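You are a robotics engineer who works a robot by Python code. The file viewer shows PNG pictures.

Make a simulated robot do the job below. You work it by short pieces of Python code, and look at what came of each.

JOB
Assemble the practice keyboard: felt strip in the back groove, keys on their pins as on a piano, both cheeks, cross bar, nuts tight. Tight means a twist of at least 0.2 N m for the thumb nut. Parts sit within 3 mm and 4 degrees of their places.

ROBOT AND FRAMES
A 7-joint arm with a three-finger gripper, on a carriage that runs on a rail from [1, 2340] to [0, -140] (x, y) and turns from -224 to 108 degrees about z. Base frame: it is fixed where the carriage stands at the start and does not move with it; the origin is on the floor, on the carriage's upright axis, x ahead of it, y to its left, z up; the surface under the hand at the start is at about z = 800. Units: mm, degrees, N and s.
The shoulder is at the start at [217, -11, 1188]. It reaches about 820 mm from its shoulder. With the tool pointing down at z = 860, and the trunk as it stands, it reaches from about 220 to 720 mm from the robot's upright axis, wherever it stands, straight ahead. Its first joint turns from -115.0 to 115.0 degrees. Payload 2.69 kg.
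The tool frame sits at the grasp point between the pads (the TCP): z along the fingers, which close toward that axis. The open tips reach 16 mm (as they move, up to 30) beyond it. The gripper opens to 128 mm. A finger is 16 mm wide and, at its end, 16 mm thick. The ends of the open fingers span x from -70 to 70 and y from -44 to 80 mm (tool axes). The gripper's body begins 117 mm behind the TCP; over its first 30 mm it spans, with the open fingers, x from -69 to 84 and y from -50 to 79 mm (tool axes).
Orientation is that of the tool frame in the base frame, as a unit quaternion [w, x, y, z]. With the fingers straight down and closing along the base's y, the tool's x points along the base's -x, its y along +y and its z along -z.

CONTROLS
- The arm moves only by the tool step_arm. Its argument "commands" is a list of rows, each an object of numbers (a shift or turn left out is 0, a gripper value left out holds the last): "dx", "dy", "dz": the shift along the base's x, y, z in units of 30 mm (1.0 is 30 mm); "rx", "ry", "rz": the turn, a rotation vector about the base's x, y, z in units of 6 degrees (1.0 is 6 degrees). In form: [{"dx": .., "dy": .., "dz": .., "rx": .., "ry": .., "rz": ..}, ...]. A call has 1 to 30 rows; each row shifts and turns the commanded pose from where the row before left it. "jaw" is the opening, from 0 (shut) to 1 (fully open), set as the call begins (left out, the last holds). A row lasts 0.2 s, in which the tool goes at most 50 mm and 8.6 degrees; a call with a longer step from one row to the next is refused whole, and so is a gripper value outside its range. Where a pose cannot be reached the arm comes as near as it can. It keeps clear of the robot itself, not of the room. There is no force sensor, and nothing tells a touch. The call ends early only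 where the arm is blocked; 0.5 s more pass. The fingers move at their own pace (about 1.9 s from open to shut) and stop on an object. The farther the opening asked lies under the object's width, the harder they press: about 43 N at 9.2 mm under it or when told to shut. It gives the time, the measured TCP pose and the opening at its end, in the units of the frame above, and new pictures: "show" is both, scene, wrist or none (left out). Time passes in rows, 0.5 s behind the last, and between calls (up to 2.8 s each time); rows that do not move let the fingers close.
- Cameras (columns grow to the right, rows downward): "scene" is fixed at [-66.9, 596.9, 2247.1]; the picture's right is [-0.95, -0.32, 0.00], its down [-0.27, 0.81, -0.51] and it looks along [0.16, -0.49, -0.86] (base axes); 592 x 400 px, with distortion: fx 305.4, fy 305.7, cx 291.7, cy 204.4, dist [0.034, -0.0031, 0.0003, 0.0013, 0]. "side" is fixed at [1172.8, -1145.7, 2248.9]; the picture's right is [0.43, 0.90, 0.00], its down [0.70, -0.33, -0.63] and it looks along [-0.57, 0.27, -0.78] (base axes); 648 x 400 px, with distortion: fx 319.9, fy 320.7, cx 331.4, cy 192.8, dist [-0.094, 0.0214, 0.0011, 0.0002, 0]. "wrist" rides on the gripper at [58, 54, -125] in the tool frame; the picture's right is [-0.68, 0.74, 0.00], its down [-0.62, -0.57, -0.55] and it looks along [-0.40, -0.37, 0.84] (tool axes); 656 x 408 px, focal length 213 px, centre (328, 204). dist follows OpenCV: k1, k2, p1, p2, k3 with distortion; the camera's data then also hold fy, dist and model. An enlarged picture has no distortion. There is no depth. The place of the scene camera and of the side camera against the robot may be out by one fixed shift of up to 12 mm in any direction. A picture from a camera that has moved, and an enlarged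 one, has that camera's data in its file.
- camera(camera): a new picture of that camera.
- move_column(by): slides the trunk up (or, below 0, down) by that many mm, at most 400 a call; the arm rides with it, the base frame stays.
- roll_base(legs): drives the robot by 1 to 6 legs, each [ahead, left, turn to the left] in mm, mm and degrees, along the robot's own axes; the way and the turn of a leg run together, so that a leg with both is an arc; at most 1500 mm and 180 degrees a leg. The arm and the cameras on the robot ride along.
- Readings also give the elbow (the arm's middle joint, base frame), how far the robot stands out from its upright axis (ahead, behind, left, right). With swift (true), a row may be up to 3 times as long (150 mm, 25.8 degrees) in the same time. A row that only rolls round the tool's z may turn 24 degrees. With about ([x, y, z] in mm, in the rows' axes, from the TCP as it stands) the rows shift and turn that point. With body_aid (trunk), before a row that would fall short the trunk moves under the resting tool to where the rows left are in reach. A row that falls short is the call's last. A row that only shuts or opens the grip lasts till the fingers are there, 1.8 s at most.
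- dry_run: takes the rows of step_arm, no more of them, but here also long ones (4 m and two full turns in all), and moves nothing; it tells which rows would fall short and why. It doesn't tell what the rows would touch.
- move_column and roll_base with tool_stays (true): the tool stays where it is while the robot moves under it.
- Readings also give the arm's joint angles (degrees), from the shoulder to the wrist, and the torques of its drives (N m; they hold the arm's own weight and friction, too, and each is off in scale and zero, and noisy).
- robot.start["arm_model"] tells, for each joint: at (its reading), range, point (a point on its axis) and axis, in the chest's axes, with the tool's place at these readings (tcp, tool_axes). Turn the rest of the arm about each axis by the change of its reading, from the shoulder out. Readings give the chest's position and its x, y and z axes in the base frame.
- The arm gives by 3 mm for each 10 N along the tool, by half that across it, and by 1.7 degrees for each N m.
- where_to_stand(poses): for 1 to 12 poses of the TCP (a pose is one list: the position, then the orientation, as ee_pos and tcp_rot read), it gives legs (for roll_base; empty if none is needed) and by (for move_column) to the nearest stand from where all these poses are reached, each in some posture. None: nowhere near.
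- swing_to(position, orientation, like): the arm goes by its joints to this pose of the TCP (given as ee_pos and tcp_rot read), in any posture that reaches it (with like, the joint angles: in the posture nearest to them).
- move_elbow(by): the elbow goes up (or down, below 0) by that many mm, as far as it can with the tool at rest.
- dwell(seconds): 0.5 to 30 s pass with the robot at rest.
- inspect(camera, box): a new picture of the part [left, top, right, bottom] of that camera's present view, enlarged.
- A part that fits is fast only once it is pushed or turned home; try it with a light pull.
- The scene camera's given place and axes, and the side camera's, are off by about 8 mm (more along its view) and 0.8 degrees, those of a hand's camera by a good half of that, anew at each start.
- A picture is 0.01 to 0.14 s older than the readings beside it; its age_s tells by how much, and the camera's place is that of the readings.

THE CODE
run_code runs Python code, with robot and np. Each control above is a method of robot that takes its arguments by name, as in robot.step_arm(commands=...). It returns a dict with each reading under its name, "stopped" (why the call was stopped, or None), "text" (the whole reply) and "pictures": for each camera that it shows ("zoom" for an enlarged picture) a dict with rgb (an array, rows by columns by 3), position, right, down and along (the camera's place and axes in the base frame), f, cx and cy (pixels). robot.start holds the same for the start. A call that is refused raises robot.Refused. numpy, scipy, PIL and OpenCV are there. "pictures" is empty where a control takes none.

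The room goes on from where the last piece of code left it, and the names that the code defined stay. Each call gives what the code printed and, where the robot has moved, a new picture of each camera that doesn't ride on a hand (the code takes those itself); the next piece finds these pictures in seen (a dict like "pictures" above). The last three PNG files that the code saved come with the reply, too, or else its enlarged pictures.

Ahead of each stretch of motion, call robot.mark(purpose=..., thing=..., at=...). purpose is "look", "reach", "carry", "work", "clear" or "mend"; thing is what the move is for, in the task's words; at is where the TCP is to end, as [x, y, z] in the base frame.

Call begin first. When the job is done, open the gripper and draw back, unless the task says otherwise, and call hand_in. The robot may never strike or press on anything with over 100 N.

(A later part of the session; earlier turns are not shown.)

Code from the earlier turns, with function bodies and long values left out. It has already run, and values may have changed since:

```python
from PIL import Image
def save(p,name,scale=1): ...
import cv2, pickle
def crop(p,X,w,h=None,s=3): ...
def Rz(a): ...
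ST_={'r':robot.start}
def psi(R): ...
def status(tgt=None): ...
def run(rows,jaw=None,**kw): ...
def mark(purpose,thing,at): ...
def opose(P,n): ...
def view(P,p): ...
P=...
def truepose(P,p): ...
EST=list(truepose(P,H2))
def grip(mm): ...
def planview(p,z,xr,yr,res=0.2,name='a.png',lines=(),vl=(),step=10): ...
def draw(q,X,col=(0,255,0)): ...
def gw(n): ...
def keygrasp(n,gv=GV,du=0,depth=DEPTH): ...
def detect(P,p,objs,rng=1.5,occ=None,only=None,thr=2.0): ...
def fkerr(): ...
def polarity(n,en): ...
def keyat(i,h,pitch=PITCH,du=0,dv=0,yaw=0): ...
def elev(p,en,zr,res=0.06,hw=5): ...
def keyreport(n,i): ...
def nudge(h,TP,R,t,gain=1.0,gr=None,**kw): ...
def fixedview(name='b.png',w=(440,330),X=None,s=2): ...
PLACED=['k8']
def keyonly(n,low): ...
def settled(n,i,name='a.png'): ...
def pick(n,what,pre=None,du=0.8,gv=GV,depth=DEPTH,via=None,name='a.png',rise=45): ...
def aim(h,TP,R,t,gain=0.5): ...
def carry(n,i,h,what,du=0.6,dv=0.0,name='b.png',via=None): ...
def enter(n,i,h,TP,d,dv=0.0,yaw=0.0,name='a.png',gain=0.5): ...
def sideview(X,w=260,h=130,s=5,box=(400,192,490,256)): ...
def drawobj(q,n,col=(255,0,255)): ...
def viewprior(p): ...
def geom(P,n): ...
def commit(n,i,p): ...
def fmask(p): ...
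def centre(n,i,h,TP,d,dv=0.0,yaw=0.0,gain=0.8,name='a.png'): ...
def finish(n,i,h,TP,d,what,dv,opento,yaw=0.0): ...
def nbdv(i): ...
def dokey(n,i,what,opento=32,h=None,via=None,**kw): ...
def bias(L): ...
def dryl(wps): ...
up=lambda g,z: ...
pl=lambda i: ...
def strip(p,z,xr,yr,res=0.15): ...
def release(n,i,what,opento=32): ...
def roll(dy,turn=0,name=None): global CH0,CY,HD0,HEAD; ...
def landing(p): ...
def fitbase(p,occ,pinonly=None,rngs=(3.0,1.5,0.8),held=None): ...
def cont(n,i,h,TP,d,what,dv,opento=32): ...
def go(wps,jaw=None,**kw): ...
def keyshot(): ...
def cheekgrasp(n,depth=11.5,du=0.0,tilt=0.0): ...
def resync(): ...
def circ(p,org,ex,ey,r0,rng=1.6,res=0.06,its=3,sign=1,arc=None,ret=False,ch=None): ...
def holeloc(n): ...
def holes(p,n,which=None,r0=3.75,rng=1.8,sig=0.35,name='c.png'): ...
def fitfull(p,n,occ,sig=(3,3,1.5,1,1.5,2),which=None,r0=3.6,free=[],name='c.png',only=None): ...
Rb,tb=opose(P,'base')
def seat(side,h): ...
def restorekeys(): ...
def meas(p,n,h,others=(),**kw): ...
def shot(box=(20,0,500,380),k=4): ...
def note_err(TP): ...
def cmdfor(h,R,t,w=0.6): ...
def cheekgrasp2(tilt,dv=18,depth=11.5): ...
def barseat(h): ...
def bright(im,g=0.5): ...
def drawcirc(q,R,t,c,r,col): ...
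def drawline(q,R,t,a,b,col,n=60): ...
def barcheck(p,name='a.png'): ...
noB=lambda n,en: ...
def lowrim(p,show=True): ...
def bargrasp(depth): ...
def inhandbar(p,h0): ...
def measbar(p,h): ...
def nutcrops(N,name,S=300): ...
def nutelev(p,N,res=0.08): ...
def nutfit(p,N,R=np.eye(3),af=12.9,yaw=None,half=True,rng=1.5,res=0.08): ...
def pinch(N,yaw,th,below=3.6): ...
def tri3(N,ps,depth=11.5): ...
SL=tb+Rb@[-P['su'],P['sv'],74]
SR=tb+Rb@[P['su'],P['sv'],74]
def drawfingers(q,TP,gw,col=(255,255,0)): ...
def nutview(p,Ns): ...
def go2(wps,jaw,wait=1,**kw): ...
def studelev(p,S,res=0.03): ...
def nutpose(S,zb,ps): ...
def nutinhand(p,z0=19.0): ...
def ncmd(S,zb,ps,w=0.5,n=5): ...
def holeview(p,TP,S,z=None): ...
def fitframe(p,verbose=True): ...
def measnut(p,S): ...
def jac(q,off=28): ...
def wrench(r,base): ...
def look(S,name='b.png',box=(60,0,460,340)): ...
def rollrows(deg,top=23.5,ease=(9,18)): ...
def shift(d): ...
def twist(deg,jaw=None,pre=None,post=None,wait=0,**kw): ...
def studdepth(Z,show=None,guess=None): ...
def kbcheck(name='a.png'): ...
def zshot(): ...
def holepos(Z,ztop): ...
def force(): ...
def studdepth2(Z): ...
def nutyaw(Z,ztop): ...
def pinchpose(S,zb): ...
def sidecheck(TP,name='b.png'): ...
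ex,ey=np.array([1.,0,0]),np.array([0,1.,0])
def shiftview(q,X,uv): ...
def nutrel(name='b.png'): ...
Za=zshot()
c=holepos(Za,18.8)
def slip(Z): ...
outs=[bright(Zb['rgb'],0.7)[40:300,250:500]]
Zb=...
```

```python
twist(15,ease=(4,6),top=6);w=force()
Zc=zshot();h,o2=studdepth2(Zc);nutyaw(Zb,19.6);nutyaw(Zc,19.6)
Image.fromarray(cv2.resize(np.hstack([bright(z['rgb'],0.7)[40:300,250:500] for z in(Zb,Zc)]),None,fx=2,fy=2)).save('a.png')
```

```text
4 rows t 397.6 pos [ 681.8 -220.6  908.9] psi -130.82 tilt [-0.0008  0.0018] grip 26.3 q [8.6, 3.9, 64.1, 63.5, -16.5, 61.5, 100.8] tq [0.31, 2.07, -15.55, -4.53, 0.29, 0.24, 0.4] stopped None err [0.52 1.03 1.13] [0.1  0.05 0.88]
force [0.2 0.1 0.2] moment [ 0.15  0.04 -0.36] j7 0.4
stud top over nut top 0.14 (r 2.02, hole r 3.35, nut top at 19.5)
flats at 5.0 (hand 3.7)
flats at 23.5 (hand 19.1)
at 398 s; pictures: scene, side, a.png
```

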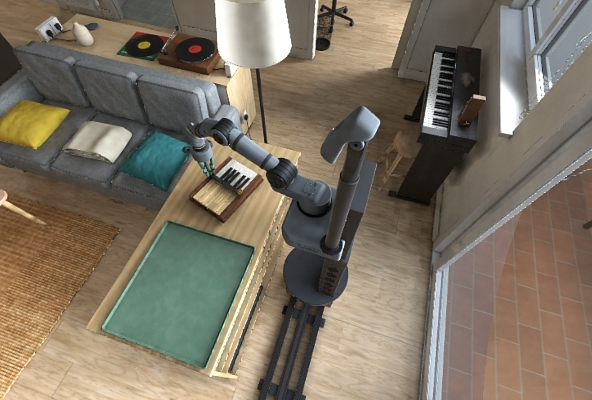

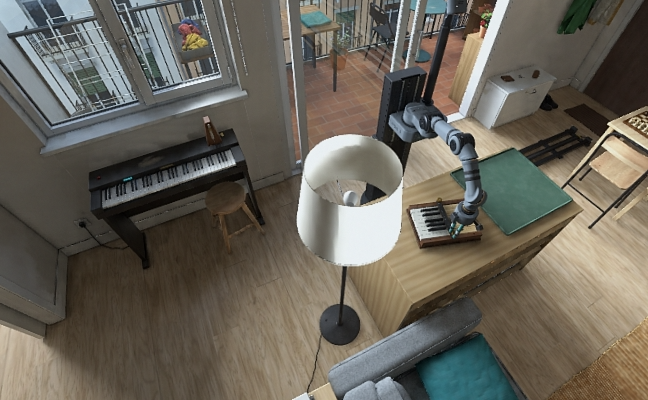

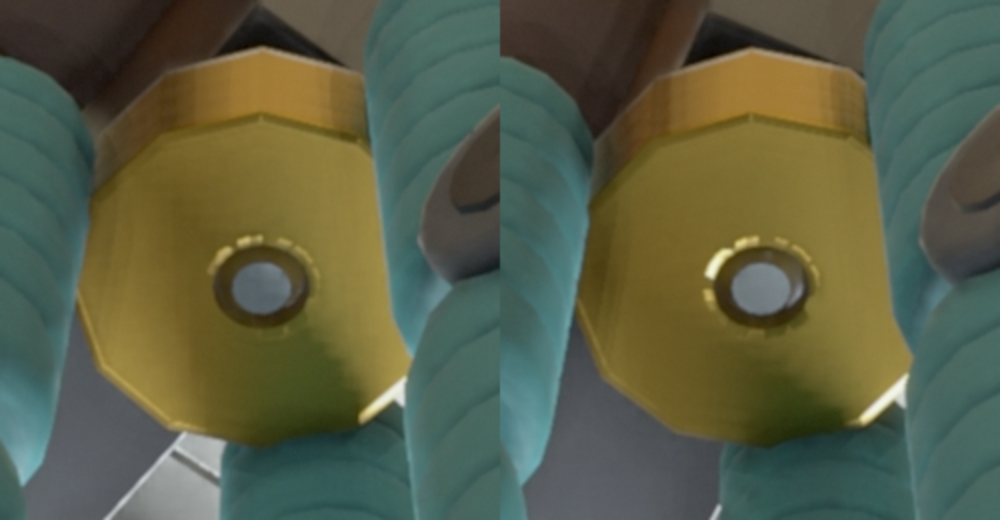

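```python
fin=(np.array([620,-110,1060.]),EST[1]);u1=(EST[0]+[0,0,60],EST[1]);dryl([u1,fin])
mark('clear','thumb nut',fin[0])
grip(40)
Zd=zshot();studdepth2(Zd);nutyaw(Zd,19.5)
go([u1,fin],jaw=1.0,blend=30)
HF=shot((0,0,656,408));save(HF,'b.png',0.6)
KB2=kbcheck()
```

```text
every row is in reach
t 398.1 pos [ 681.7 -220.4  908.9] psi -131.95 tilt [-0.0026  0.001 ] grip 40.1 q [8.5, 4.1, 64.1, 63.5, -16.5, 61.5, 101.7] tq [0.1, 1.63, -15.71, -4.39, -0.06, -0.04, 0.04] stopped None err [0.42 1.23 1.13] [ 0.06  0.15 -0.25]
stud top over nut top 0.14 (r 2.02, hole r 3.47, nut top at 19.5)
flats at 23.8 (hand 18.1)
8 rows t 400.1 pos [ 618.3 -107.8 1059.9] psi -131.48 tilt [-0.0038 -0.0061] grip 127.9 q [3.7, -3.1, 32.9, 88.3, -19.4, 69.3, 111.1] tq [0.45, 1.41, -11.99, -5.03, -0.09, 0.06, -0.02] stopped None err [-1.7  2.2 -0.1] [-0.35  0.22  0.22]
side ch1 -121 [0.31 0.56] 3.61
side ch1 121 [-0.08  0.01] 3.48
side ch2 -121 [-0.33  0.69] 3.5
side ch2 121 [-0.38 -0.17] 3.38
scene ch1 -121 [0.4  0.48] 3.56
scene ch1 121 [ 0.32 -0.57] 3.44
scene ch2 -121 [0.  0.4] 3.42
scene ch2 121 [-0.1 -0.3] 3.49
at 400 s; pictures: scene, side, b.png, a.png
```

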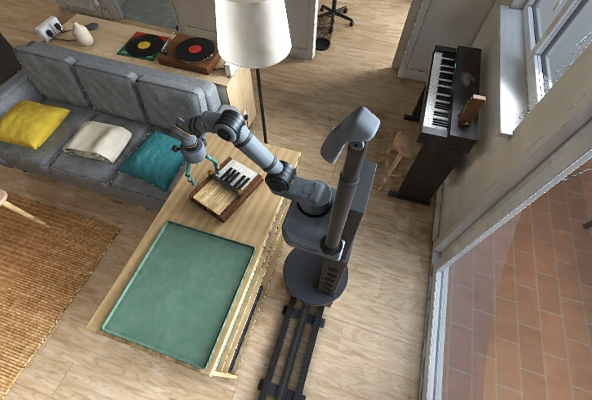

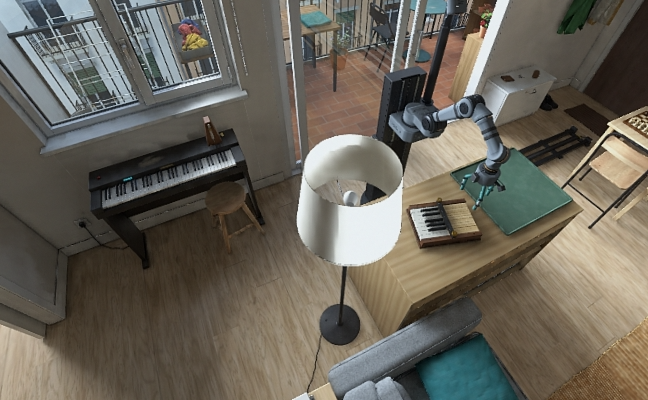

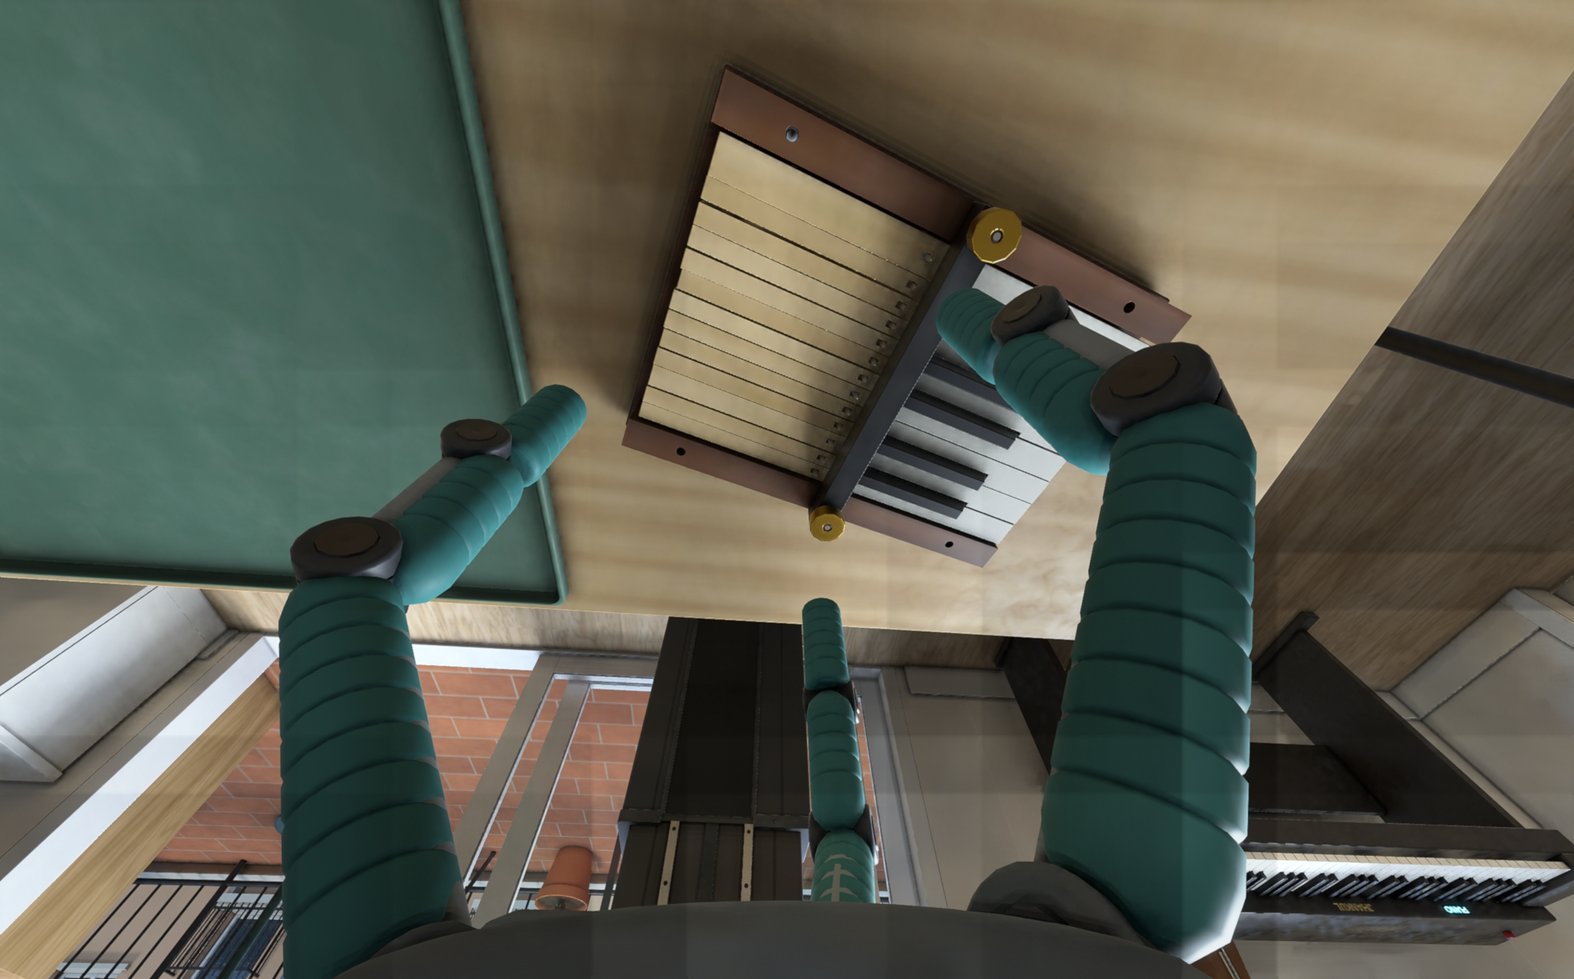

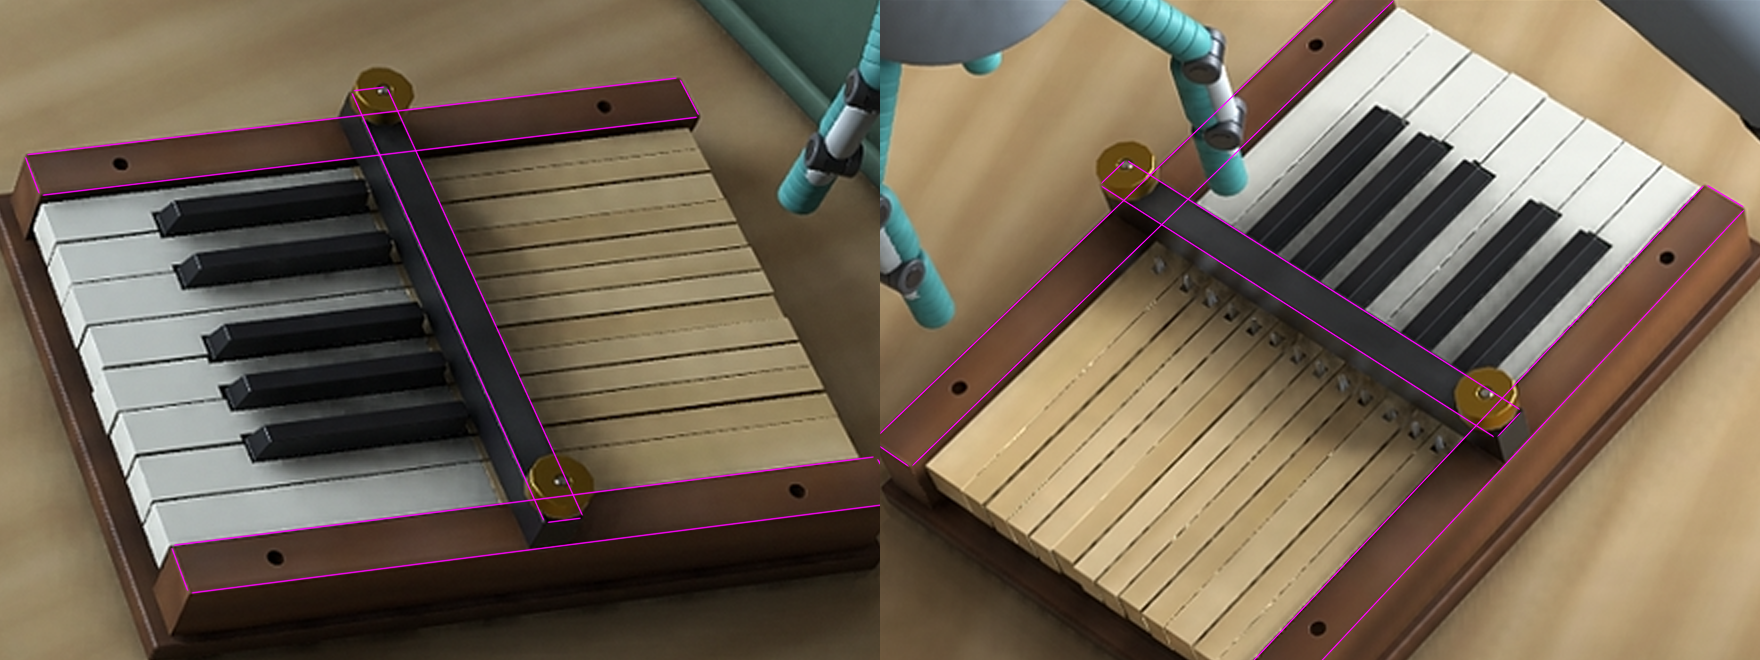

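```python
Mb=fitframe(HF,False)
for S in(SL,SR):
    n=nutfit(HF,S-[0,0,0.2])
    obs=[]
    for p in(HF,)+KB2:
        c,r,e,im=circ(p,S-[0,0,0.2],ex,ey,13.0,1.5,sign=0,its=3) if False else (None,)*4
a,b=KB2;ims=[]
for p in(a,b):
    q=crop(view(P,p),tb+[0,0,30],440,330,2);q['rgb']=np.ascontiguousarray(q['rgb'])
    for k in PLACED:
        R,t=opose(P,k)
        for en,(aa,bb,nn,z0,z1,mode) in geom(P,k)[0].items():
            if en in('headF','woodB','ridF','ridL','ridR'): drawline(q,R,t,[*aa,z1],[*bb,z1],(255,0,255),n=5 if en[-1] in 'FB' else 10)
    for S in(SL,SR): drawcirc(q,np.eye(3),S,[0,0,-0.2],13.2,(0,255,255))
    ims.append(q['rgb'])
Image.fromarray(np.hstack(ims)).save('a.png')
```

```text
frame fit holes 3 ['ch1cL', 'ch1cR', 'ch1cF', 'ch1cB', 'ch2cL', 'ch2cR', 'ch2cF', 'ch2cB', 'barbR', 'barbF', 'barbB'] med 0.42 [ 0.52 -0.99  0.13 -0.11  0.1   0.05] sd [0.15 0.15 0.14]
hole [ 475.38 -157.37  888.62] r 3.39 e 0.08 | outline off [-0.52  0.52] apothem 12.43 flats at 0.5 cost 1.01
hole [ 680.91 -221.15  888.62] r 3.26 e 0.03 | outline off [-0.01  0.13] apothem 13.19 flats at 24.0 cost 1.41
at 400 s; pictures: a.png
```

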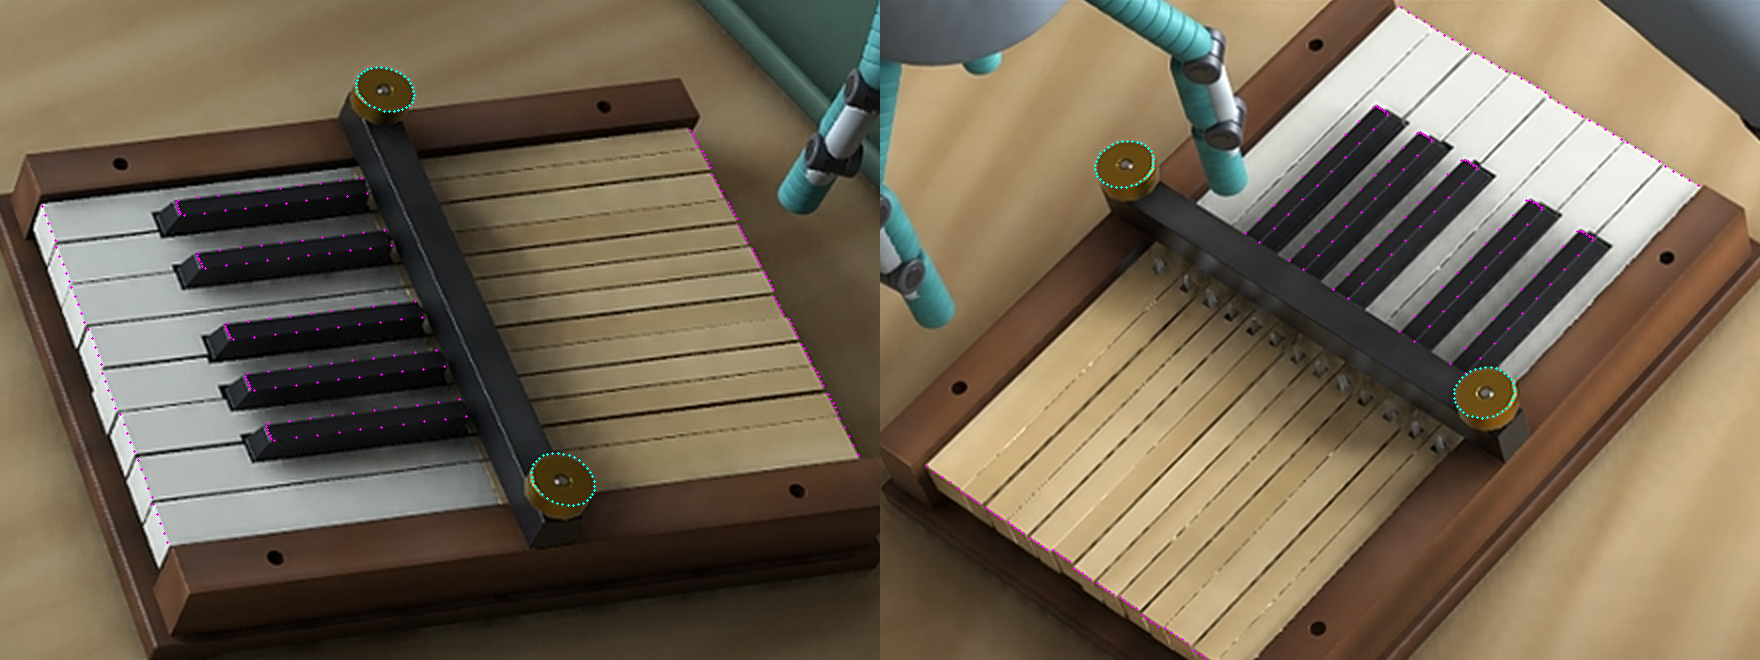

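Request:
hand_in()

```text
Handed in.
```

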